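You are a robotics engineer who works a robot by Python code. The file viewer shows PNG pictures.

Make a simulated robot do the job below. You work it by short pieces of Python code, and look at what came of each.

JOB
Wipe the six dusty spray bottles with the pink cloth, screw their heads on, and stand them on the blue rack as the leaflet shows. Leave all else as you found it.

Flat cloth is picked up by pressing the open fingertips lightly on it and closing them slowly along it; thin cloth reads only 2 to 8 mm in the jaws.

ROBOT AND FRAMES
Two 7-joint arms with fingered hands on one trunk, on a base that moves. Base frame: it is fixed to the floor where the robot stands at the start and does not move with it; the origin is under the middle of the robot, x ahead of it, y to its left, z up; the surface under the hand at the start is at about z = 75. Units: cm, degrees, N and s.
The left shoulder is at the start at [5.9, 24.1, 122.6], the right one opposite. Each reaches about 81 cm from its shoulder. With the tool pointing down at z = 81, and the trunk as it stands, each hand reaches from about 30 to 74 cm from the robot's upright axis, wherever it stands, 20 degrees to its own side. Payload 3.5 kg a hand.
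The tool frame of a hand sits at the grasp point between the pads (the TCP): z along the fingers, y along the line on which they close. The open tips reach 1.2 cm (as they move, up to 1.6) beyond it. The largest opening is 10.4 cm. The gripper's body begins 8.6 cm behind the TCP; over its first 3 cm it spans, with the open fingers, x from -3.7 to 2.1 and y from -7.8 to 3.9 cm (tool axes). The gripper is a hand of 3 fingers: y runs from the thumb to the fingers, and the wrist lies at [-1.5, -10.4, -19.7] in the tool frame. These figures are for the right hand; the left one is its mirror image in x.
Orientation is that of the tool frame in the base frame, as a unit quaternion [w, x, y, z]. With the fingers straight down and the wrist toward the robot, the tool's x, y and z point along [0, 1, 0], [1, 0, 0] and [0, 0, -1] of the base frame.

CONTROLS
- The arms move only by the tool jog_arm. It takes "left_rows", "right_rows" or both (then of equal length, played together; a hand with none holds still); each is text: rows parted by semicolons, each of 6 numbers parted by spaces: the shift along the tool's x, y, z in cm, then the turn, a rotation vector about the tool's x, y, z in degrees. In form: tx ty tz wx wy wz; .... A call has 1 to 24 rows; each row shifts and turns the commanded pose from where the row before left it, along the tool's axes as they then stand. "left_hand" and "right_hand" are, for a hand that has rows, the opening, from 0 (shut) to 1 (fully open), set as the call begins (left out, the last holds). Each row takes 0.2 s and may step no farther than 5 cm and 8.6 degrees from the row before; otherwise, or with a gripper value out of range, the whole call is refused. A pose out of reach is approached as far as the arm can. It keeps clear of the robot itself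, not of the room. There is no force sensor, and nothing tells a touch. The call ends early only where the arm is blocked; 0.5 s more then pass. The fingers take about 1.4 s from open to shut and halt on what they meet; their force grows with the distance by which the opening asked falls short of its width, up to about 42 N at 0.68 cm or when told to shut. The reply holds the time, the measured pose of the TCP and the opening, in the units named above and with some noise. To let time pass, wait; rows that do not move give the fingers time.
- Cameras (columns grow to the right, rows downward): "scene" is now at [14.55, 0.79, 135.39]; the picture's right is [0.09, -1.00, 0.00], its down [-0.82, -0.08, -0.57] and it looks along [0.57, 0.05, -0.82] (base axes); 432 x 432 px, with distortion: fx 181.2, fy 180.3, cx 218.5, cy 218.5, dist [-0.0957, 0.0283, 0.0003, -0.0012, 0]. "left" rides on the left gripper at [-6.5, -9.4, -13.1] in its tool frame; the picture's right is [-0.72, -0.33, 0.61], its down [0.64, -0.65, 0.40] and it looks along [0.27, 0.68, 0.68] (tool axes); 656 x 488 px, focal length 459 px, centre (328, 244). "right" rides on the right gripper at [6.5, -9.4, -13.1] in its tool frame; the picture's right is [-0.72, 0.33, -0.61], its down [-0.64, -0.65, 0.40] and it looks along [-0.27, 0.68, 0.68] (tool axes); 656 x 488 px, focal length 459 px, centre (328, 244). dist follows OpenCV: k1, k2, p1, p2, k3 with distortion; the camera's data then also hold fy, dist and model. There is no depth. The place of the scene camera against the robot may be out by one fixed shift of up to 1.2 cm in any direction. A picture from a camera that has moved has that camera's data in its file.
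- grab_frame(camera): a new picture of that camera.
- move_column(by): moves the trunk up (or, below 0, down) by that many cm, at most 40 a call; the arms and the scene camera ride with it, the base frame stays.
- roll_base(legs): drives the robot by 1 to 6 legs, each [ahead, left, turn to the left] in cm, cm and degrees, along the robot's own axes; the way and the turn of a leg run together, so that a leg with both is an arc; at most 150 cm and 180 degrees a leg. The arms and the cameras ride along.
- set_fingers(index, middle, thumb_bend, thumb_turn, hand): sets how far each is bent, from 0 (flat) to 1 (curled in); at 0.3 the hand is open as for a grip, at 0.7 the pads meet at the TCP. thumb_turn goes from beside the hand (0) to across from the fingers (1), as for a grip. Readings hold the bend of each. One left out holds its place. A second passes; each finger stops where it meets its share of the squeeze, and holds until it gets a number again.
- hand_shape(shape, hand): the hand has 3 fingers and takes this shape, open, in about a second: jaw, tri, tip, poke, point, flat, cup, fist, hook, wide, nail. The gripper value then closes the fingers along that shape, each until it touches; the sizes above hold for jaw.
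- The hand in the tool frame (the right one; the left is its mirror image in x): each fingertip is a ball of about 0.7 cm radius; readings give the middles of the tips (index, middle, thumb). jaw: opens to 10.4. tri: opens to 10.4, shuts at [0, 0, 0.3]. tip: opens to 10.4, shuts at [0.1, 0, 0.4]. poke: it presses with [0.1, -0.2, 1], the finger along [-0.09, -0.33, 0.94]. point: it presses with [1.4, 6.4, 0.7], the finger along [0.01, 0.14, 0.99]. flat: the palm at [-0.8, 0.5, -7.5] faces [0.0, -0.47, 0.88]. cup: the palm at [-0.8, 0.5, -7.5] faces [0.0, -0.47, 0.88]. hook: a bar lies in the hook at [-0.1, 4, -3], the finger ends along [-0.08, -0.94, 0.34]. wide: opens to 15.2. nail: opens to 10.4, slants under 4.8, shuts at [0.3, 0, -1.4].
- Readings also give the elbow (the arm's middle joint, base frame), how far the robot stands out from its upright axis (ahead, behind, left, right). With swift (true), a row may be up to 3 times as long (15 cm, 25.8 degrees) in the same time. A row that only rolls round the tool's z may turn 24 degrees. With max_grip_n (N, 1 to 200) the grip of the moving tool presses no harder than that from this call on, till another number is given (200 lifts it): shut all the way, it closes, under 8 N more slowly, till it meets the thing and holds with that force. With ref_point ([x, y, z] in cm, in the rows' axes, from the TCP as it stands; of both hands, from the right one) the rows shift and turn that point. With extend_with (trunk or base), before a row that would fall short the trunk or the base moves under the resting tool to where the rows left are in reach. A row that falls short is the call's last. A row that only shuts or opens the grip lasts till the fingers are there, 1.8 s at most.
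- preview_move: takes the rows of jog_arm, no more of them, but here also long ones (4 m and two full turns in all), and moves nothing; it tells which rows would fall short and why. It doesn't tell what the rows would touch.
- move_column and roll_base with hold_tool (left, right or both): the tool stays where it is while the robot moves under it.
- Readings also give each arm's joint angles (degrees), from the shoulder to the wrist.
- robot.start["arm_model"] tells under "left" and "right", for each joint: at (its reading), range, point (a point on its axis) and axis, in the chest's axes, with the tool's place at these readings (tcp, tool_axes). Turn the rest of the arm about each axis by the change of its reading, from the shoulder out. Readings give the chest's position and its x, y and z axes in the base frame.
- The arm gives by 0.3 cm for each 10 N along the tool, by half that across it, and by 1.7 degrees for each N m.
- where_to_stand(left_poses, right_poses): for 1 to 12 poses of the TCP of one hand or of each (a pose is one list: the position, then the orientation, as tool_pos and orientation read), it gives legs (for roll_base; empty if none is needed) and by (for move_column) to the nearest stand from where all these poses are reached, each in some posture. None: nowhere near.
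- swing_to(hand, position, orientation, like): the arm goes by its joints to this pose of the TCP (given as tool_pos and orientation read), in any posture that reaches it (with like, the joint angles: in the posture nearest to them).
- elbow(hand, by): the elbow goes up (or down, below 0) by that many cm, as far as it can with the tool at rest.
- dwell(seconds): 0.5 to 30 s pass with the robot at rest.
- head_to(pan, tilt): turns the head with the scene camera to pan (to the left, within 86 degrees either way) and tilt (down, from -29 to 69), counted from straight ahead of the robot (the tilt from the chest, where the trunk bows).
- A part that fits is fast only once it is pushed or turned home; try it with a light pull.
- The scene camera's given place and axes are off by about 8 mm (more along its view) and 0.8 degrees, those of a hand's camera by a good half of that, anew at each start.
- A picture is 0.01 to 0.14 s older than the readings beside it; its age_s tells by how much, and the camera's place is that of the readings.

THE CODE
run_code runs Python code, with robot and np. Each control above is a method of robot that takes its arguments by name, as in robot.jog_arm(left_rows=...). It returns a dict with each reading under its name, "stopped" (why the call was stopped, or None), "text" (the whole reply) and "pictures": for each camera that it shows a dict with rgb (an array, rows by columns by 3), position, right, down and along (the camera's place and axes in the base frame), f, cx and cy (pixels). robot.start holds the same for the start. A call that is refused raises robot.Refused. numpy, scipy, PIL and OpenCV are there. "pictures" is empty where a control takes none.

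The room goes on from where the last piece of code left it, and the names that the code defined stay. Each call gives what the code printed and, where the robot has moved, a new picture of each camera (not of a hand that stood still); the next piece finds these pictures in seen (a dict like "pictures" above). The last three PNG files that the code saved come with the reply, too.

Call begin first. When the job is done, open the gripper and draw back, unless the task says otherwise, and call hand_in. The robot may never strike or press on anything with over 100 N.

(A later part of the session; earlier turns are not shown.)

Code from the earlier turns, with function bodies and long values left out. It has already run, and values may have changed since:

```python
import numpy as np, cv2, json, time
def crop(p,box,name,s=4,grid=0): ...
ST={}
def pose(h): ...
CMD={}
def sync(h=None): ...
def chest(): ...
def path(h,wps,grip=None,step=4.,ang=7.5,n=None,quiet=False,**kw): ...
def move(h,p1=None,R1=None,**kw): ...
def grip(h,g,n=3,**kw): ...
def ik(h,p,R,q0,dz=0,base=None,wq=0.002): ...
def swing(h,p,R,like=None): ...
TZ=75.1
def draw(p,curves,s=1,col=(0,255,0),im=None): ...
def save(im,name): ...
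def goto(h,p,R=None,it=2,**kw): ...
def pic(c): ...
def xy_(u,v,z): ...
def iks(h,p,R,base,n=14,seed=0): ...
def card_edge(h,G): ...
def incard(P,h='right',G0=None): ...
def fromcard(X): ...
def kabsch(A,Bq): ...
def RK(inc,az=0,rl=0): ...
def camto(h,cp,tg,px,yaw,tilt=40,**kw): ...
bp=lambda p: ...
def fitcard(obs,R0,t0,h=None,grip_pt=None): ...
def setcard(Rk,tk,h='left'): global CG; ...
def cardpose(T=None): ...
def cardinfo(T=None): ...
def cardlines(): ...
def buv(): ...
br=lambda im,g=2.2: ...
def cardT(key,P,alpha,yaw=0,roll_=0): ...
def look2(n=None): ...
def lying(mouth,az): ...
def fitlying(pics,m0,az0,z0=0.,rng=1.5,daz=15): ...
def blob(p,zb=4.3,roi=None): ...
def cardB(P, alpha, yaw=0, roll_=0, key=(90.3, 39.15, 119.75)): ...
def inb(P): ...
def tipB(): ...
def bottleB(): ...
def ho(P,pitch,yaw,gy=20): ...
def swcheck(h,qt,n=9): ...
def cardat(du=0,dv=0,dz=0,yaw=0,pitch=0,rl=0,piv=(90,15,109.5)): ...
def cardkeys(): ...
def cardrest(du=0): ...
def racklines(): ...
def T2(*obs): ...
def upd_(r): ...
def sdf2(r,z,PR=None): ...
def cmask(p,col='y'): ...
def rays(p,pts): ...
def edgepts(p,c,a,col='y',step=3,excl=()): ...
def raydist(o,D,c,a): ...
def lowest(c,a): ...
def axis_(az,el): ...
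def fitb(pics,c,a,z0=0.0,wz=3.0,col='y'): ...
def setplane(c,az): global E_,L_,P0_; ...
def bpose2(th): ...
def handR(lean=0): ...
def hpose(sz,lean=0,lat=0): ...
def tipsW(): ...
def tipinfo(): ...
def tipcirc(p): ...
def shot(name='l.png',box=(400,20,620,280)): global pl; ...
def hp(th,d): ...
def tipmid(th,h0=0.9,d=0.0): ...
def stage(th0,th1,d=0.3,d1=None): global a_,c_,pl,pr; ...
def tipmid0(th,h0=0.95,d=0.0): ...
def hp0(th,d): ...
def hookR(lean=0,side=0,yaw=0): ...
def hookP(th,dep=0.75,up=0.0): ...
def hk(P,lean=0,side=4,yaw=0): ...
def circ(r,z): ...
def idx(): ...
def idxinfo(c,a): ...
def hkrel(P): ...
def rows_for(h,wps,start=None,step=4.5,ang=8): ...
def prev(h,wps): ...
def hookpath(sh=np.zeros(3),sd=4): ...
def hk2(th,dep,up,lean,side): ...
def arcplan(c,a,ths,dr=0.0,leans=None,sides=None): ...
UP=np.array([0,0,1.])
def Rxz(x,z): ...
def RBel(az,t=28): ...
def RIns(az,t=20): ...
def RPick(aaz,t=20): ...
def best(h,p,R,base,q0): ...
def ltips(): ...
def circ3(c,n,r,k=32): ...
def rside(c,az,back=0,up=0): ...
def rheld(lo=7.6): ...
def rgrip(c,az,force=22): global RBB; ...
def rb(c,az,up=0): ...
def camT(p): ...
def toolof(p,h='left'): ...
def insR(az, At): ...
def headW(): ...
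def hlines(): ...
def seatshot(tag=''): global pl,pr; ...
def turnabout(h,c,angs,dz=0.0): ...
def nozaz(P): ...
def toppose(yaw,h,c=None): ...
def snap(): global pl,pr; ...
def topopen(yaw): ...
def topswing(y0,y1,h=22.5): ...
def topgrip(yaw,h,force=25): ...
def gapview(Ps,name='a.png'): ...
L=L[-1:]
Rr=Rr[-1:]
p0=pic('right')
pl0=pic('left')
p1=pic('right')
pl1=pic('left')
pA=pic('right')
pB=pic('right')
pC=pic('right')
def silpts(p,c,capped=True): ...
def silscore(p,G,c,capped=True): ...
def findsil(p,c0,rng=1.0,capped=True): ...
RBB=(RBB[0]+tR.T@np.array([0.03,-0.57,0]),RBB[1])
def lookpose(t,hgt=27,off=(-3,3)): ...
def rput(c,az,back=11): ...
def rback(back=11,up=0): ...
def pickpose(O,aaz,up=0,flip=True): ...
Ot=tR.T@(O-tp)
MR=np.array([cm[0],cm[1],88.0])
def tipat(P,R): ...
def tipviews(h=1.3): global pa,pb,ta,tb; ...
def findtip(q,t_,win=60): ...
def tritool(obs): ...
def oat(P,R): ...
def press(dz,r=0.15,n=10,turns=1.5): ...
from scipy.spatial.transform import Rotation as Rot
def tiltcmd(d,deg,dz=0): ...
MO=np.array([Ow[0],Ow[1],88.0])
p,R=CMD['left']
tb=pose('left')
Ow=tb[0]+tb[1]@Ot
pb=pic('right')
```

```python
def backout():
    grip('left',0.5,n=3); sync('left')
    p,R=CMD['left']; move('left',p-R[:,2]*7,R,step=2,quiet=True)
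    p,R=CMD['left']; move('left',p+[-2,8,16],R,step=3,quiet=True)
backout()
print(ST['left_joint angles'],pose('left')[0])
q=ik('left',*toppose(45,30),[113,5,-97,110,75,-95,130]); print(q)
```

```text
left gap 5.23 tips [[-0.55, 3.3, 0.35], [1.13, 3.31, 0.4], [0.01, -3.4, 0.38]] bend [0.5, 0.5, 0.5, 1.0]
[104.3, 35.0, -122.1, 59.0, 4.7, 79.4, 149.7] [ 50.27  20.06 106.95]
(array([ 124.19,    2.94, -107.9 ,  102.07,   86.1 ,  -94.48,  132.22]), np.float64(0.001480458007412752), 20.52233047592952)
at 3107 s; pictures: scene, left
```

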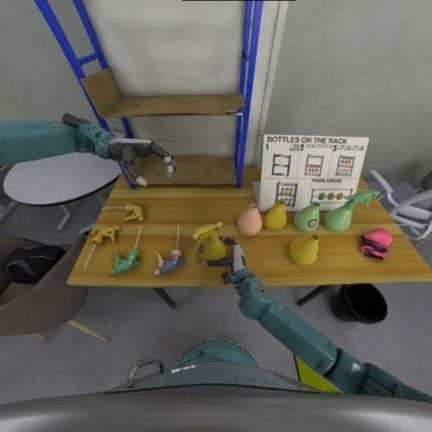

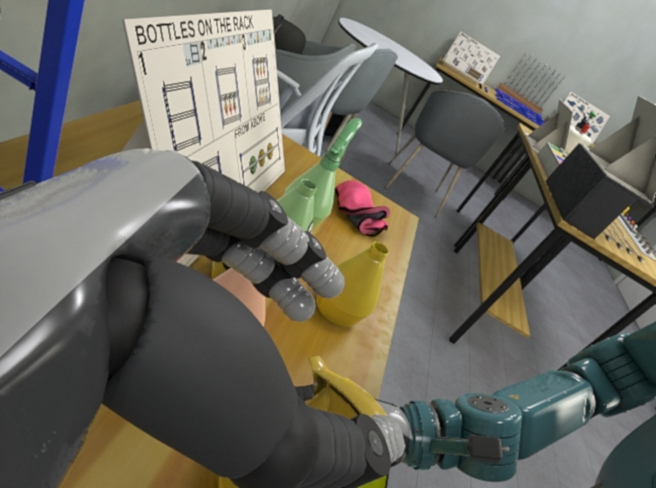

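```python
swcheck('left',q[0])
```

```text
0.0 [ 50.  14. 107.] | 0.12 [ 56.   6. 110.] | 0.25 [ 60.  -1. 114.] | 0.38 [ 63.  -5. 115.] | 0.5 [ 64.  -8. 115.] | 0.62 [ 63.  -9. 112.] | 0.75 [ 59.  -7. 108.] | 0.88 [ 53.  -4. 105.] | 1.0 [ 46.   1. 105.] |
at 3107 s; pictures: none, as the robot has not moved
```

```python
swing('left',*toppose(45,30),like=list(q[0]))
yaw=45
move('left',*toppose(yaw,22.5),step=2.5,quiet=True)
pl=pic('left'); pr=pic('right')
def headlines(c,naz,z0=TZ+11.85):
    f=axis_(naz,0); o=np.array([c[0],c[1],z0])
    return [np.array([o-4.05*f+4.2*UP,o+5.9*UP-2*f,o+7.3*UP+2*f,o+6.1*f+6.9*UP]),np.array([o+4*f+3*UP,o+7*f+0.2*UP]),circ3(o+1.65*UP,UP,1.57),circ3(np.array([c[0],c[1],TZ+3.65]),UP,4.45)]
save(np.hstack([np.array(draw(pl,headlines(MO,135),s=1.5)),np.array(draw(pr,headlines(MR,135),s=1.5))]),'a.png')
```

```text
left swung to [ 47.67   7.21 105.13] (array([ 0.03, -0.09,  0.03]), np.float64(0.25772477285076373)) [122.5, 3.3, -106.4, 101.9, 84.5, -96.2, 132.0]
at 3112 s; pictures: scene, left, a.png
```

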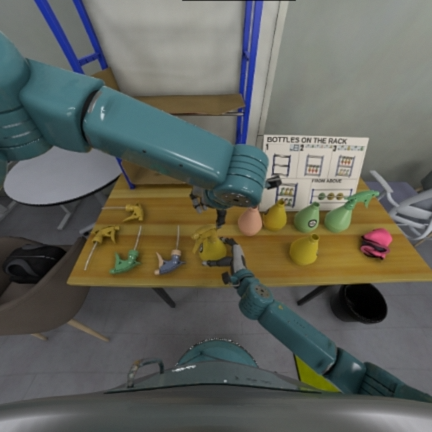

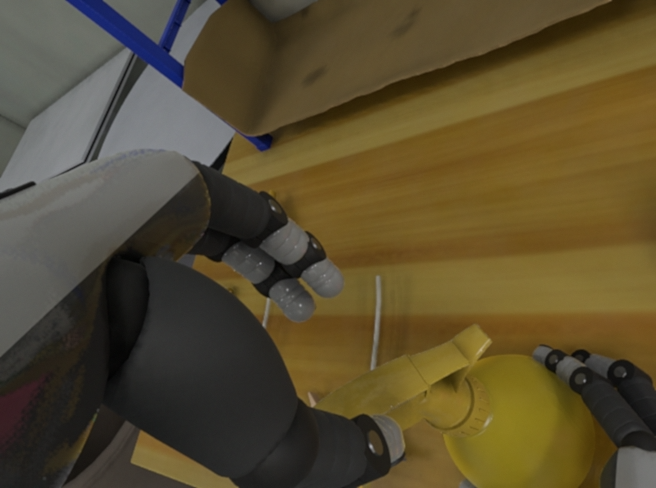

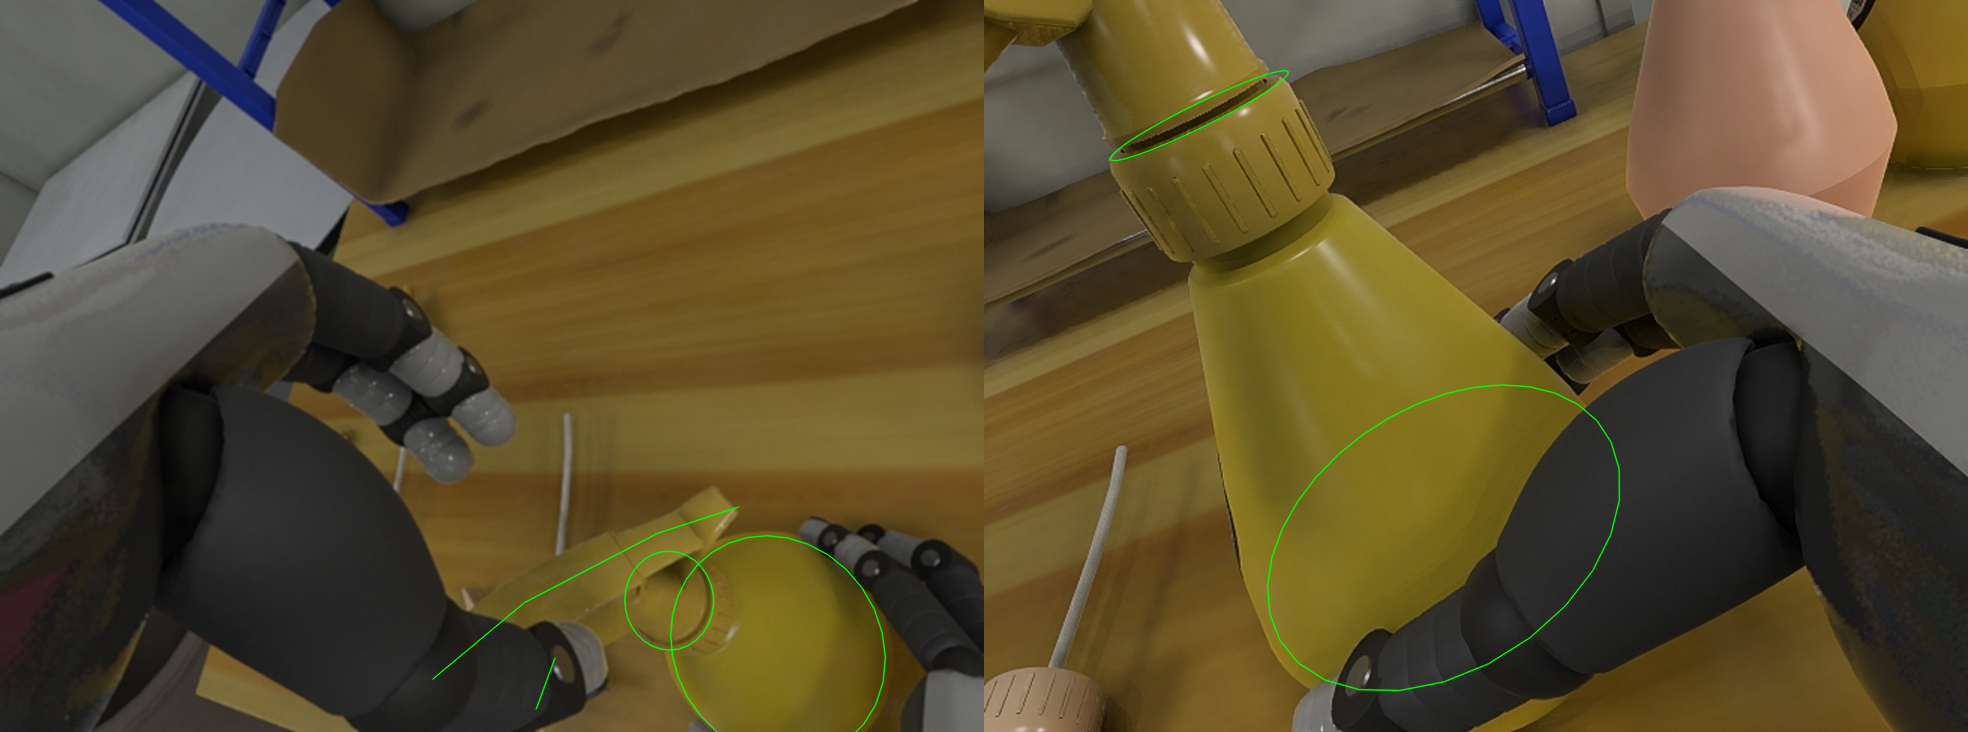

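```python
def lyaw():
    p,R=pose('left'); return np.degrees(np.arctan2(R[1,1],R[0,1]))
def stroke(total,parts=4,dz=-0.15,show=True):
    global L,Rr,yaw
    L=[];Rr=[]; snap()
    for i in range(parts):
        a=total/parts; n=int(np.ceil(abs(a)/8))
        path('left',turnabout('left',MO,np.linspace(0,-a,n+1)[1:],dz=dz/parts),ang=8.5,quiet=True); snap()
        print(pose('left')[0],round(lyaw(),1),ST['left_finger_gap'],ST['right_finger_gap'],ST['left_joint angles'])
    yaw-=total
    if show: save(np.vstack([np.hstack(L),np.hstack(Rr)]),'a.png')
topgrip(yaw,13.1)
stroke(200)
```

```text
left goto [47.66  7.36 88.32] err [0.02 0.06 0.12] 0.3 q [101.1, -0.6, -117.1, 97.8, 64.8, -90.8, 141.4]
left gap 2.36 tips [[-0.62, 1.75, 0.3], [1.15, 1.58, 0.42], [-0.03, -2.16, 0.26]] bend [0.62, 0.63, 0.59, 1.0]
[47.47  7.34 88.26] -4.8 2.15 8.77 [99.6, 16.8, -117.0, 113.5, 40.1, -68.2, 103.0]
[47.52  7.32 88.28] -55.0 2.14 8.85 [110.8, 19.5, -132.8, 105.9, 55.8, -17.8, 50.7]
[47.32  7.54 88.14] -105.1 2.08 8.82 [75.7, 22.4, -80.8, 81.5, 102.5, -67.3, -61.8]
[47.29  7.64 88.17] -155.1 2.09 8.73 [80.2, 2.5, -83.2, 51.2, 107.1, -98.9, -112.9]
at 3128 s; pictures: scene, left, a.png
```

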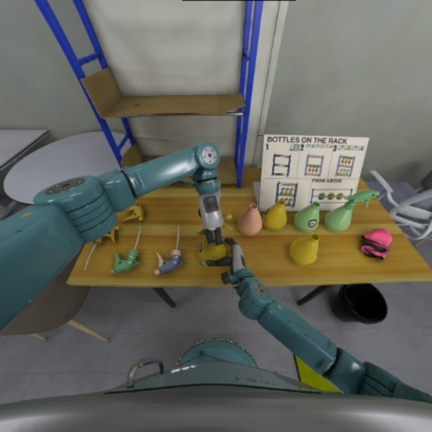

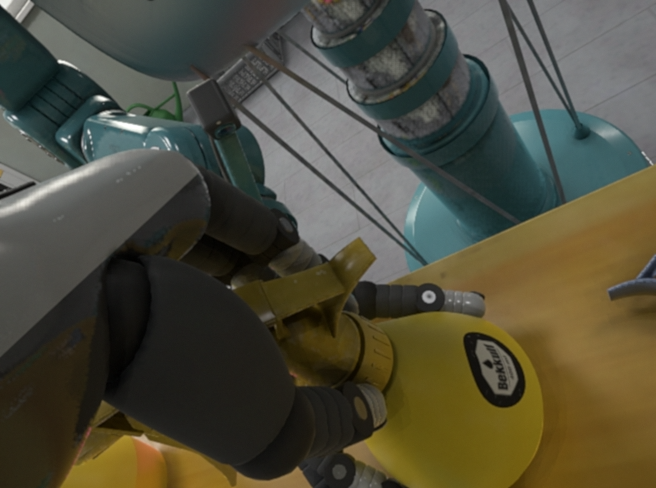

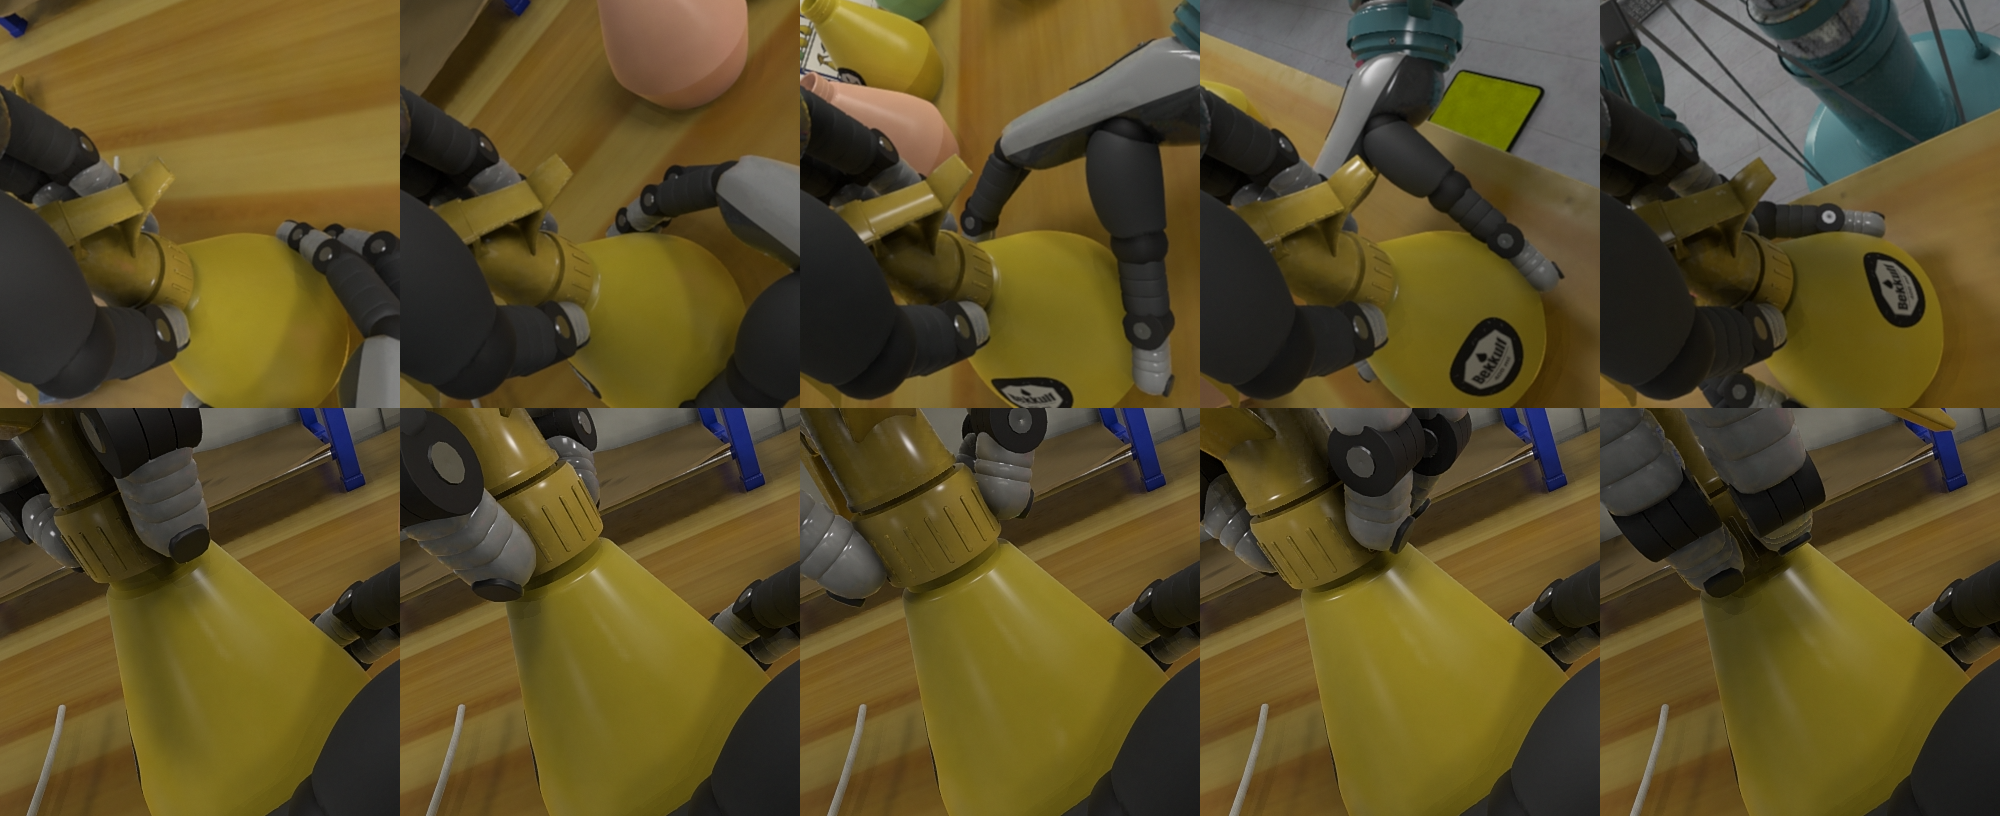

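```python
def regrip(h):
    global yaw
    grip('left',0.5,n=3); sync('left')
    move('left',*toppose(yaw,30),step=2.5,quiet=True)
    yaw+=180
    q=ik('left',*toppose(yaw,30),[113,12,-97,112,70,-88,110])[0]
    swing('left',*toppose(yaw,30),like=list(q))
    move('left',*toppose(yaw,22.5),step=2.5,quiet=True)
    topgrip(yaw,h)
grip('left',0.5,n=3); sync('left')
move('left',*toppose(yaw,30),step=2.5,quiet=True)
q=ik('left',*toppose(yaw+180,30),[113,12,-97,112,70,-88,110])[0]
print(ST['left_joint angles'],q); swcheck('left',q)
```

```text
left gap 5.22 tips [[-0.6, 3.31, 0.43], [1.08, 3.25, 0.4], [-0.01, -3.4, 0.3]] bend [0.5, 0.5, 0.5, 1.0]
[98.9, 4.4, -82.7, 56.8, 123.7, -107.8, -101.5] [ 119.91   10.6  -103.05  110.32   74.63  -90.73  116.88]
0.0 [ 46.   2. 105.] | 0.12 [ 45.   4. 105.] | 0.25 [ 45.   5. 106.] | 0.38 [ 44.   5. 106.] | 0.5 [ 43.   5. 106.] | 0.62 [ 43.   5. 105.] | 0.75 [ 44.   4. 105.] | 0.88 [ 45.   3. 105.] | 1.0 [ 46.   1. 105.] |
at 3132 s; pictures: scene, left
```

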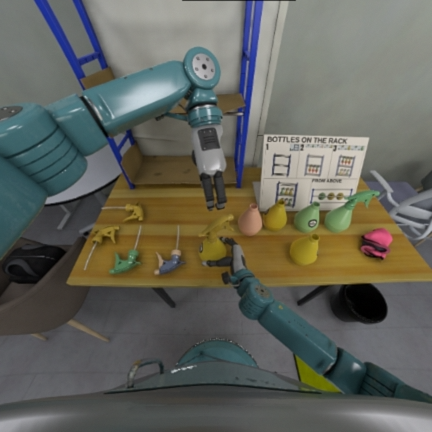

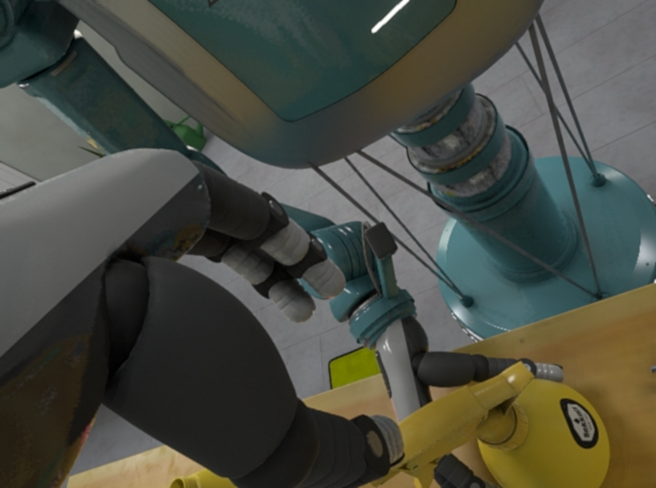

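```python
yaw+=180
swing('left',*toppose(yaw,30),like=list(q))
move('left',*toppose(yaw,22.5),step=2.5,quiet=True)
topgrip(yaw,12.95)
stroke(180,dz=-0.12)
```

```text
left swung to [ 47.56   7.22 105.02] (array([-0.02, -0.04, -0.08]), np.float64(0.2564059956941654)) [117.7, 10.9, -101.2, 110.2, 73.2, -93.0, 116.2]
left goto [47.69  7.38 87.91] err [ 0.11  0.12 -0.14] 0.2 q [98.9, 6.3, -116.8, 105.5, 51.8, -84.3, 127.3]
left gap 1.96 tips [[-0.45, 1.71, 0.47], [1.11, 1.56, 0.44], [0.11, -2.31, 0.26]] bend [0.62, 0.64, 0.59, 1.0]
[47.35  7.37 87.88] -19.8 1.73 8.78 [103.5, 19.4, -122.2, 113.7, 38.9, -53.2, 92.5]
[47.1   7.3  87.85] -65.2 1.84 8.76 [119.5, 9.5, -147.2, 102.4, 66.8, 1.7, 42.1]
[47.03  7.58 87.78] -110.0 1.8 8.85 [97.5, 18.0, -115.7, 78.7, -42.7, 51.1, 99.1]
[47.18  7.78 87.85] -155.2 1.71 8.78 [92.5, 0.9, -111.8, 51.2, -45.5, 87.2, 59.9]
at 3155 s; pictures: scene, left, a.png
```

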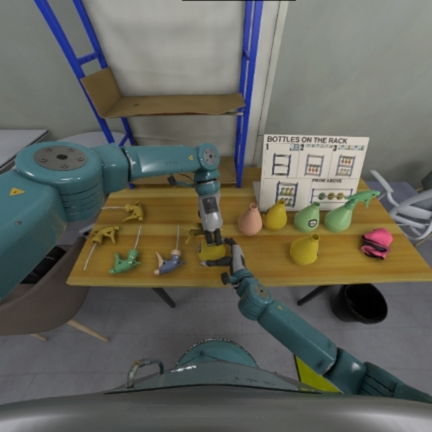

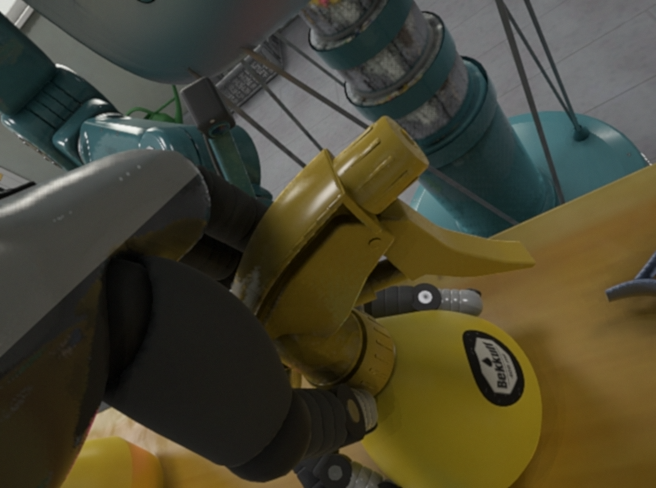

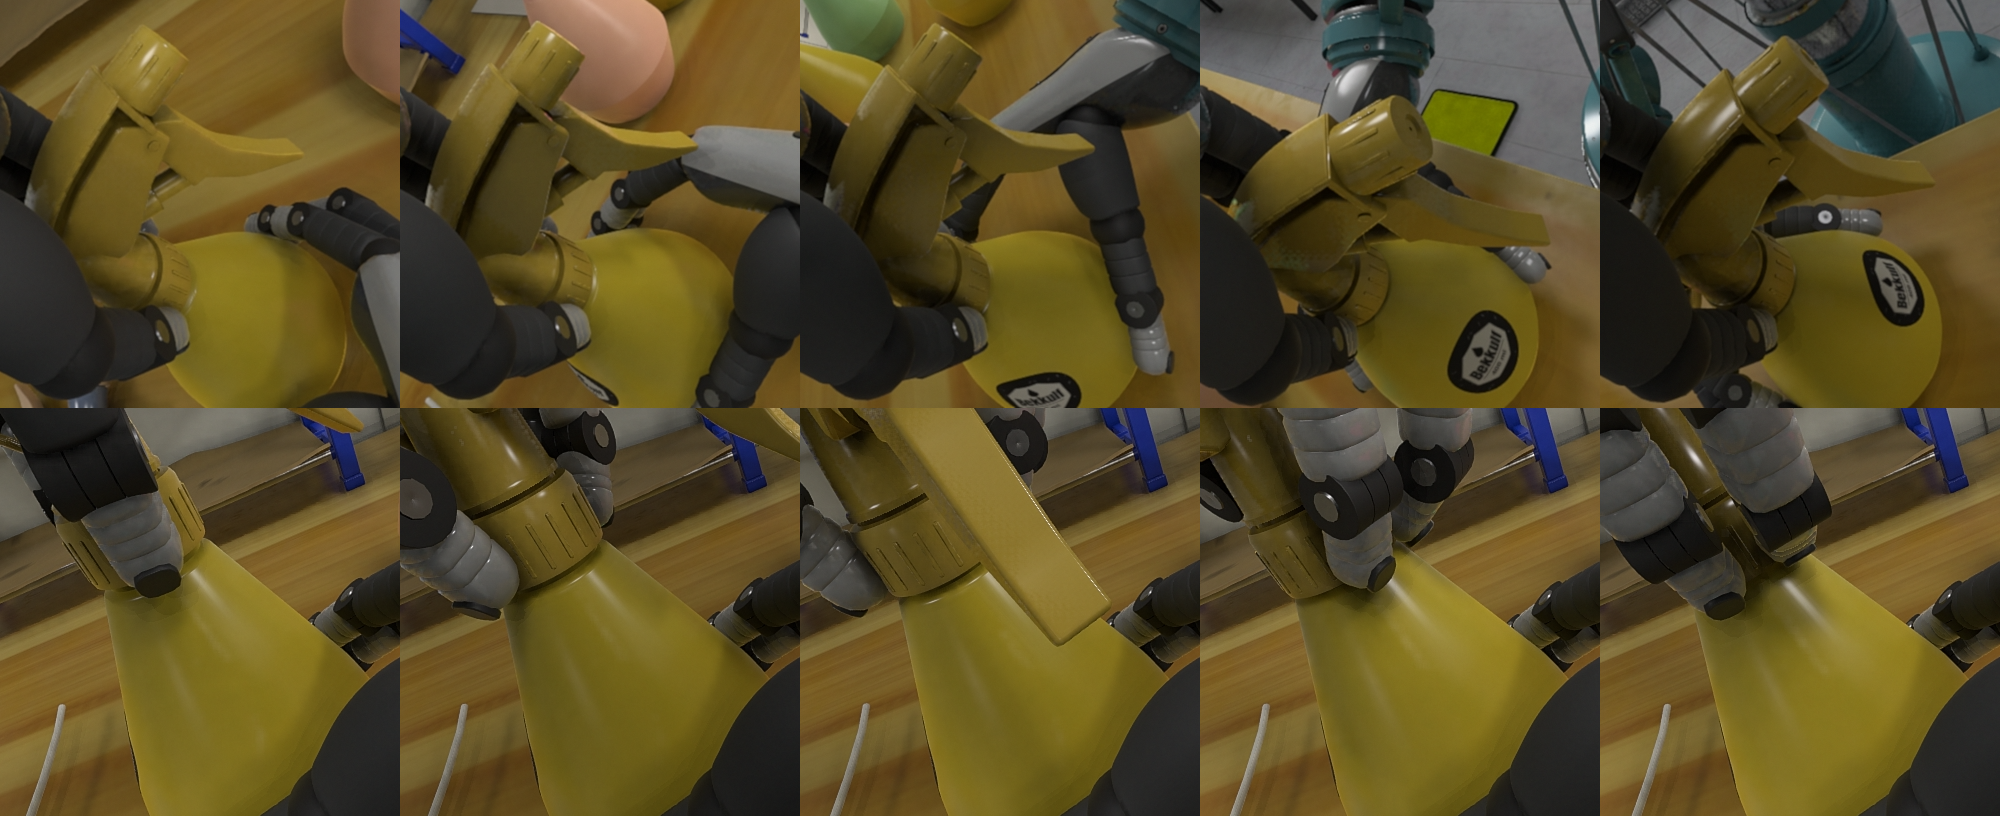

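```python
grip('left',0.5,n=3); sync('left')
move('left',*toppose(yaw,31),step=2.5,quiet=True)
pl=pic('left')
q=ik('left',*toppose(15,30),[113,12,-97,112,70,-88,110])[0]
print(ST['left_joint angles'],q); swcheck('left',q)
save(np.array(draw(pl,headlines(MO,105,TZ+11.5),s=2)),'a.png')
```

```text
left gap 5.25 tips [[-0.55, 3.38, 0.33], [1.1, 3.31, 0.43], [0.01, -3.37, 0.32]] bend [0.5, 0.5, 0.51, 1.0]
[110.8, 3.9, -104.8, 57.2, -36.8, 99.4, 70.4] [ 116.76   14.8  -100.22  113.85   69.63  -88.43  107.88]
0.0 [ 46.   2. 106.] | 0.12 [ 45.  -8. 108.] | 0.25 [ 45. -15. 112.] | 0.38 [ 46. -20. 117.] | 0.5 [ 49. -21. 119.] | 0.62 [ 52. -19. 117.] | 0.75 [ 53. -15. 113.] | 0.88 [ 51.  -8. 108.] | 1.0 [ 46.   1. 105.] |
at 3159 s; pictures: scene, left, a.png
```

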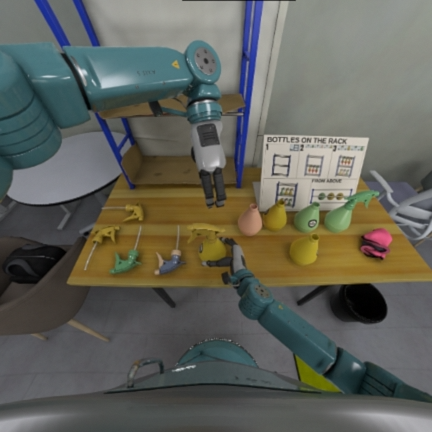

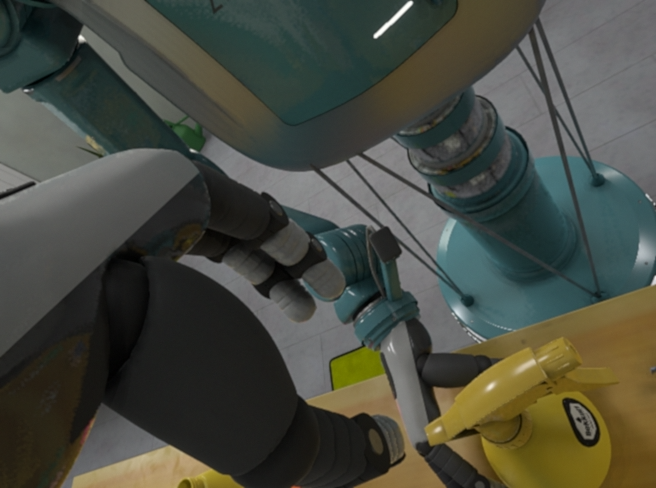

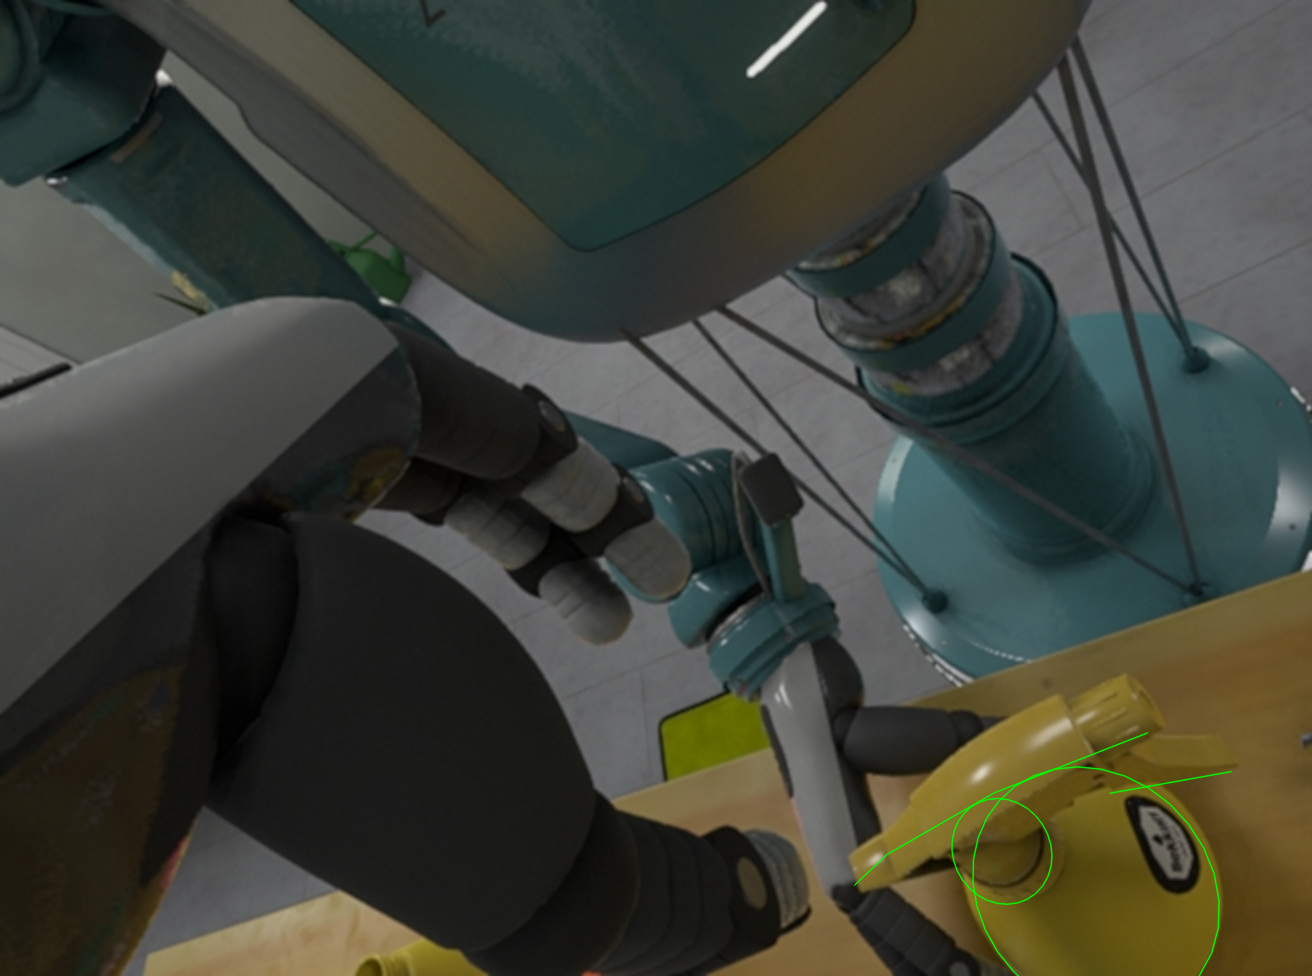

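```python
MO=np.array([47.3,7.42,88.0]); yaw=17
q=ik('left',*toppose(yaw,30),[113,12,-97,112,70,-88,110])[0]
swing('left',*toppose(yaw,30),like=list(q))
move('left',*toppose(yaw,22.5),step=2.5,quiet=True)
topgrip(yaw,12.95)
stroke(100,parts=4,dz=-0.05)
```

```text
left swung to [ 47.26   7.21 104.99] (array([-0.1 , -0.02, -0.11]), np.float64(0.33614190471464017)) [115.3, 14.3, -98.9, 113.6, 69.0, -91.1, 109.6]
left goto [47.4   7.13 88.19] err [ 0.04 -0.1   0.14] 0.2 q [96.9, 9.5, -114.4, 108.2, 46.9, -83.3, 119.7]
left gap 2.18 tips [[-0.57, 1.87, 0.4], [1.14, 1.87, 0.39], [-0.11, -2.04, 0.35]] bend [0.61, 0.61, 0.61, 1.0]
[47.42  7.2  88.19] -8.1 2.11 8.72 [100.5, 16.8, -118.7, 113.5, 39.7, -64.9, 101.4]
[47.42  7.21 88.2 ] -33.0 2.09 8.72 [104.4, 21.7, -123.8, 112.0, 40.3, -41.6, 79.0]
[47.42  7.25 88.11] -57.8 2.06 8.71 [113.2, 18.2, -135.3, 105.4, 61.1, -13.9, 45.5]
[47.2   7.52 88.27] -82.3 2.03 8.71 [82.0, 29.0, -92.6, 94.1, 94.6, -47.5, -31.4]
at 3178 s; pictures: scene, left, a.png
```

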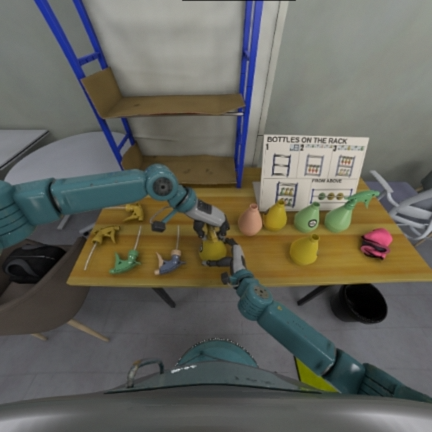

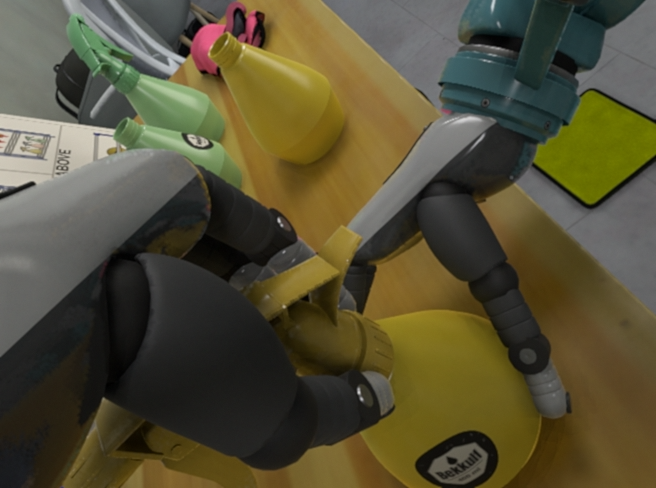

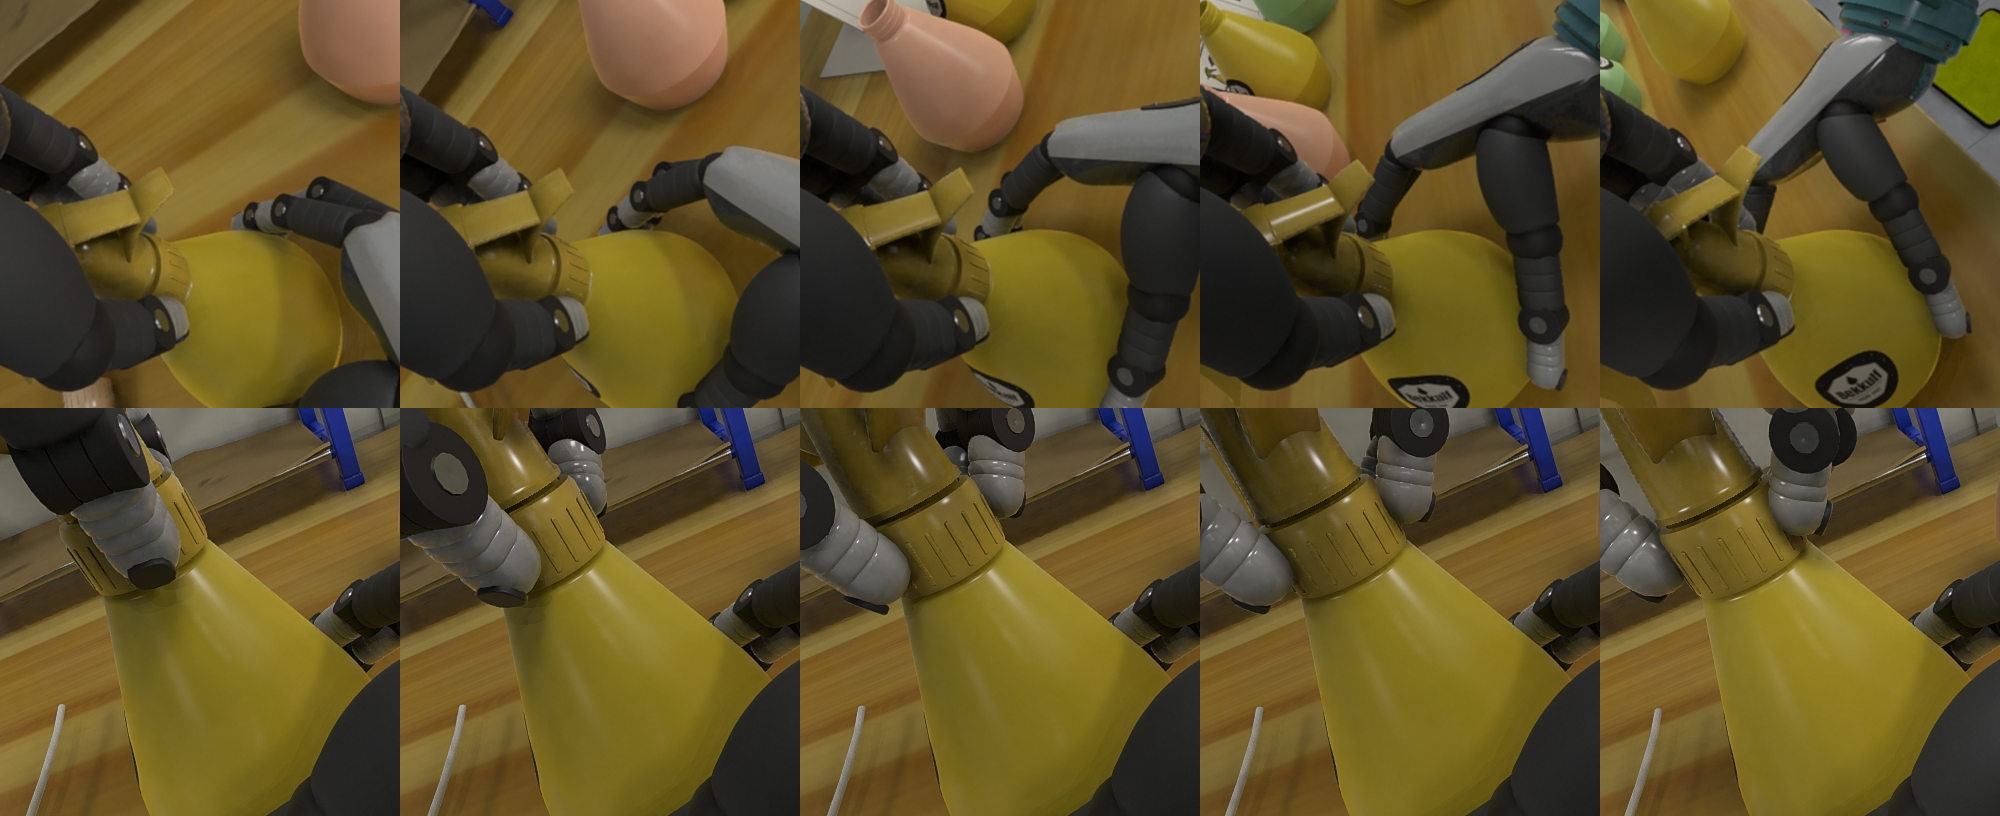

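```python
def finaltwist(y):
    global yaw,p0,p1,pl0,pl1
    grip('left',0.5,n=3); sync('left')
    topswing(lyaw(),y,h=12.9); p0=pic('right'); pl0=pic('left')
    goto('left',*toppose(y,12.9),it=1,step=1.2)
    grip('left',0.0,n=5,max_grip_n=40)
    path('left',turnabout('left',MO,[-4,-8,-12,-16,-20,-24],dz=0),ang=8.5,quiet=True)
    print(pose('left')[0],lyaw(),ST['left_finger_gap'],ST['right_finger_gap'])
    grip('left',0.5,n=3); sync('left')
    topswing(y-24,y,h=12.9); p1=pic('right'); pl1=pic('left'); yaw=y
    save(np.vstack([np.hstack([p0['rgb'],pl0['rgb']]),np.hstack([p1['rgb'],pl1['rgb']])]),'a.png')
finaltwist(-66)
print(ST['left_joint angles'])
```

```text
left gap 5.24 tips [[-0.63, 3.36, 0.35], [1.02, 3.38, 0.38], [-0.06, -3.38, 0.29]] bend [0.5, 0.5, 0.49, 1.0]
left goto [47.19  7.23 87.99] err [ 0.07 -0.11 -0.01] 0.3 q [83.6, 31.0, -96.4, 101.8, 76.4, -42.3, -0.9]
left gap 1.78 tips [[-0.57, 1.52, 0.39], [1.19, 1.76, 0.41], [0.16, -2.04, 0.21]] bend [0.64, 0.61, 0.59, 1.0]
[47.27  7.29 87.95] -89.19741388925615 1.59 8.62
left gap 5.27 tips [[-0.58, 3.24, 0.38], [1.1, 3.36, 0.46], [-0.07, -3.41, 0.29]] bend [0.5, 0.5, 0.5, 1.0]
[85.3, 30.8, -98.6, 102.4, 75.7, -41.3, 0.8]
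at 3192 s; pictures: scene, left, a.png
```

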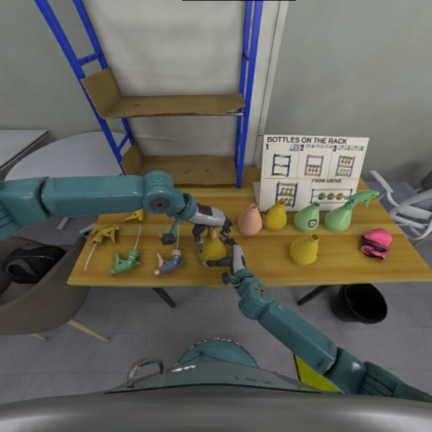

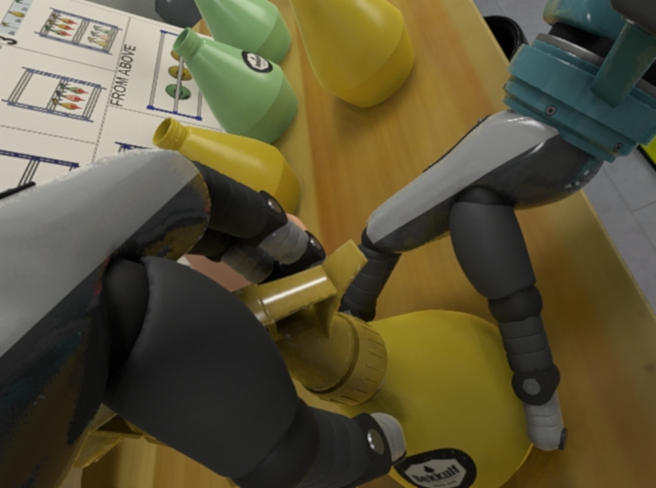

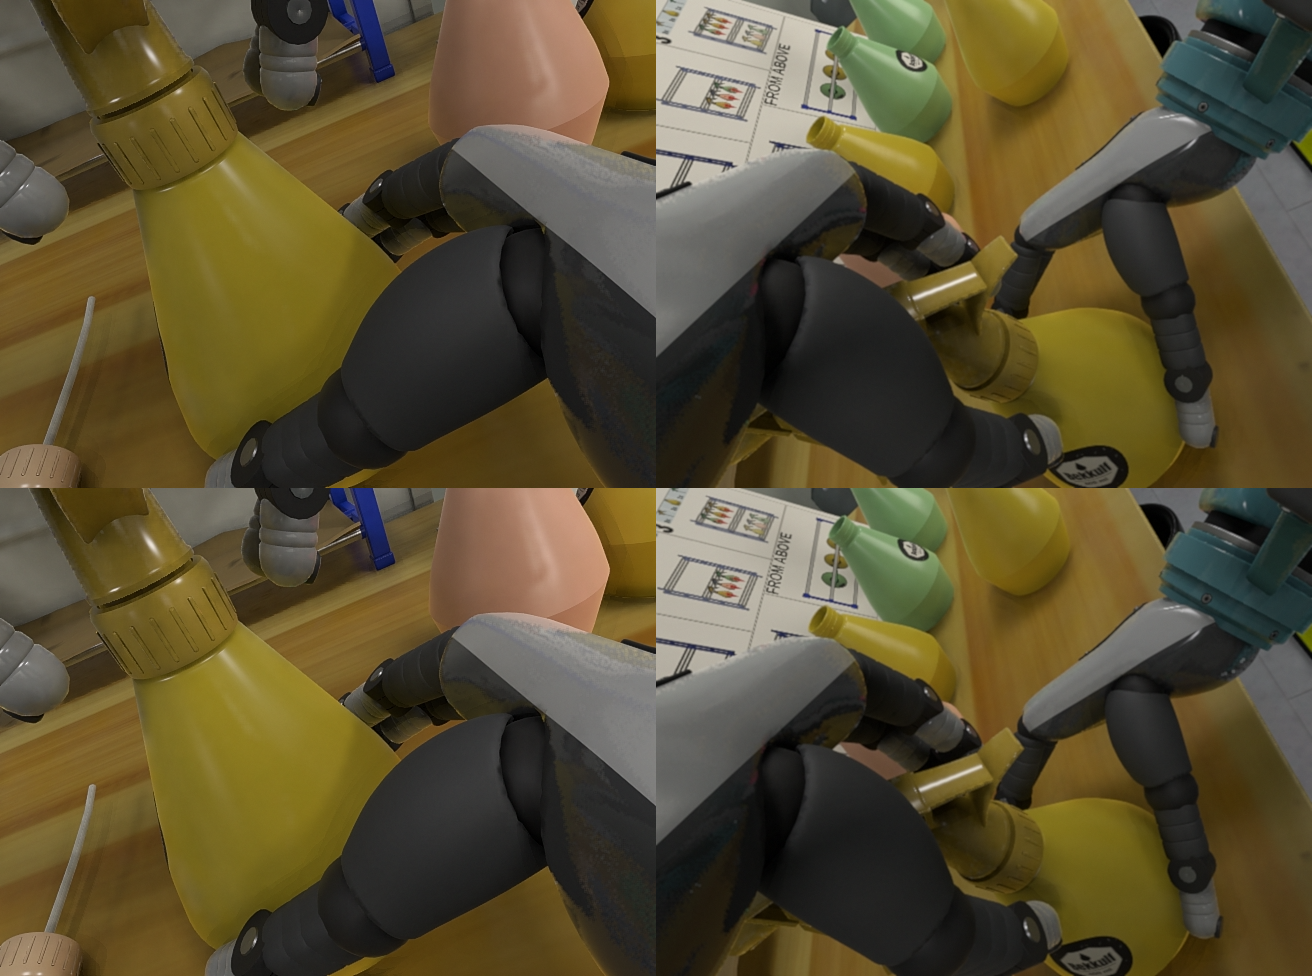

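```python
def turnbottle(deg):
    global yaw,pA,pB,pC
    goto('left',*toppose(yaw,12.9),it=1,step=1.2)
    grip('left',0.0,n=5,max_grip_n=22)
    grip('right',1.0,n=4); sync('right')
    pA=pic('right'); p,R=CMD['left']
    move('left',p+[0,0,1.0],R,step=0.5,quiet=True); pB=pic('right')
    path('left',turnabout('left',MO,np.linspace(0,-deg,int(abs(deg)/8)+2)[1:]),ang=8.5,quiet=True)
    p,R=CMD['left']; move('left',p-[0,0,1.0],R,step=0.4,quiet=True)
    grip('left',0.5,n=3); sync('left'); yaw-=deg
    pC=pic('right')
    save(np.hstack([pA['rgb'],pB['rgb'],pC['rgb']]),'a.png')
    tp,tR=pose('right'); c=tp+tR@RBB[0]; c[2]=TZ
    cA,sA=findsil(pA,c); cC,sC=findsil(pC,c); print(c,cA,sA,cC,sC)
    move('left',*toppose(yaw,31),step=2.5,quiet=True)
    return c+(cC-cA)
c=turnbottle(73); print(c)
```

```text
left goto [47.08  7.33 88.09] err [-0.04 -0.01  0.09] 0.3 q [85.3, 31.0, -98.4, 102.6, 75.5, -41.4, 1.3]
left gap 2.68 tips [[-0.61, 1.97, 0.39], [1.09, 2.06, 0.44], [0.0, -2.02, 0.17]] bend [0.6, 0.6, 0.6, 1.0]
right gap 9.48 tips [[0.63, 5.78, 0.33], [-1.12, 5.93, 0.37], [0.04, -5.95, 0.18]] bend [0.32, 0.3, 0.35, 0.97]
left gap 5.02 tips [[-0.56, 3.31, 0.38], [1.1, 3.13, 0.26], [-0.04, -3.37, 0.28]] bend [0.5, 0.51, 0.52, 1.0]
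[47.56  7.1  75.1 ] [46.83  6.92 75.1 ] 7.776087 [46.81  6.92 75.1 ] 9.174823
[47.53  7.1  75.1 ]
at 3218 s; pictures: scene, right, left, a.png
```

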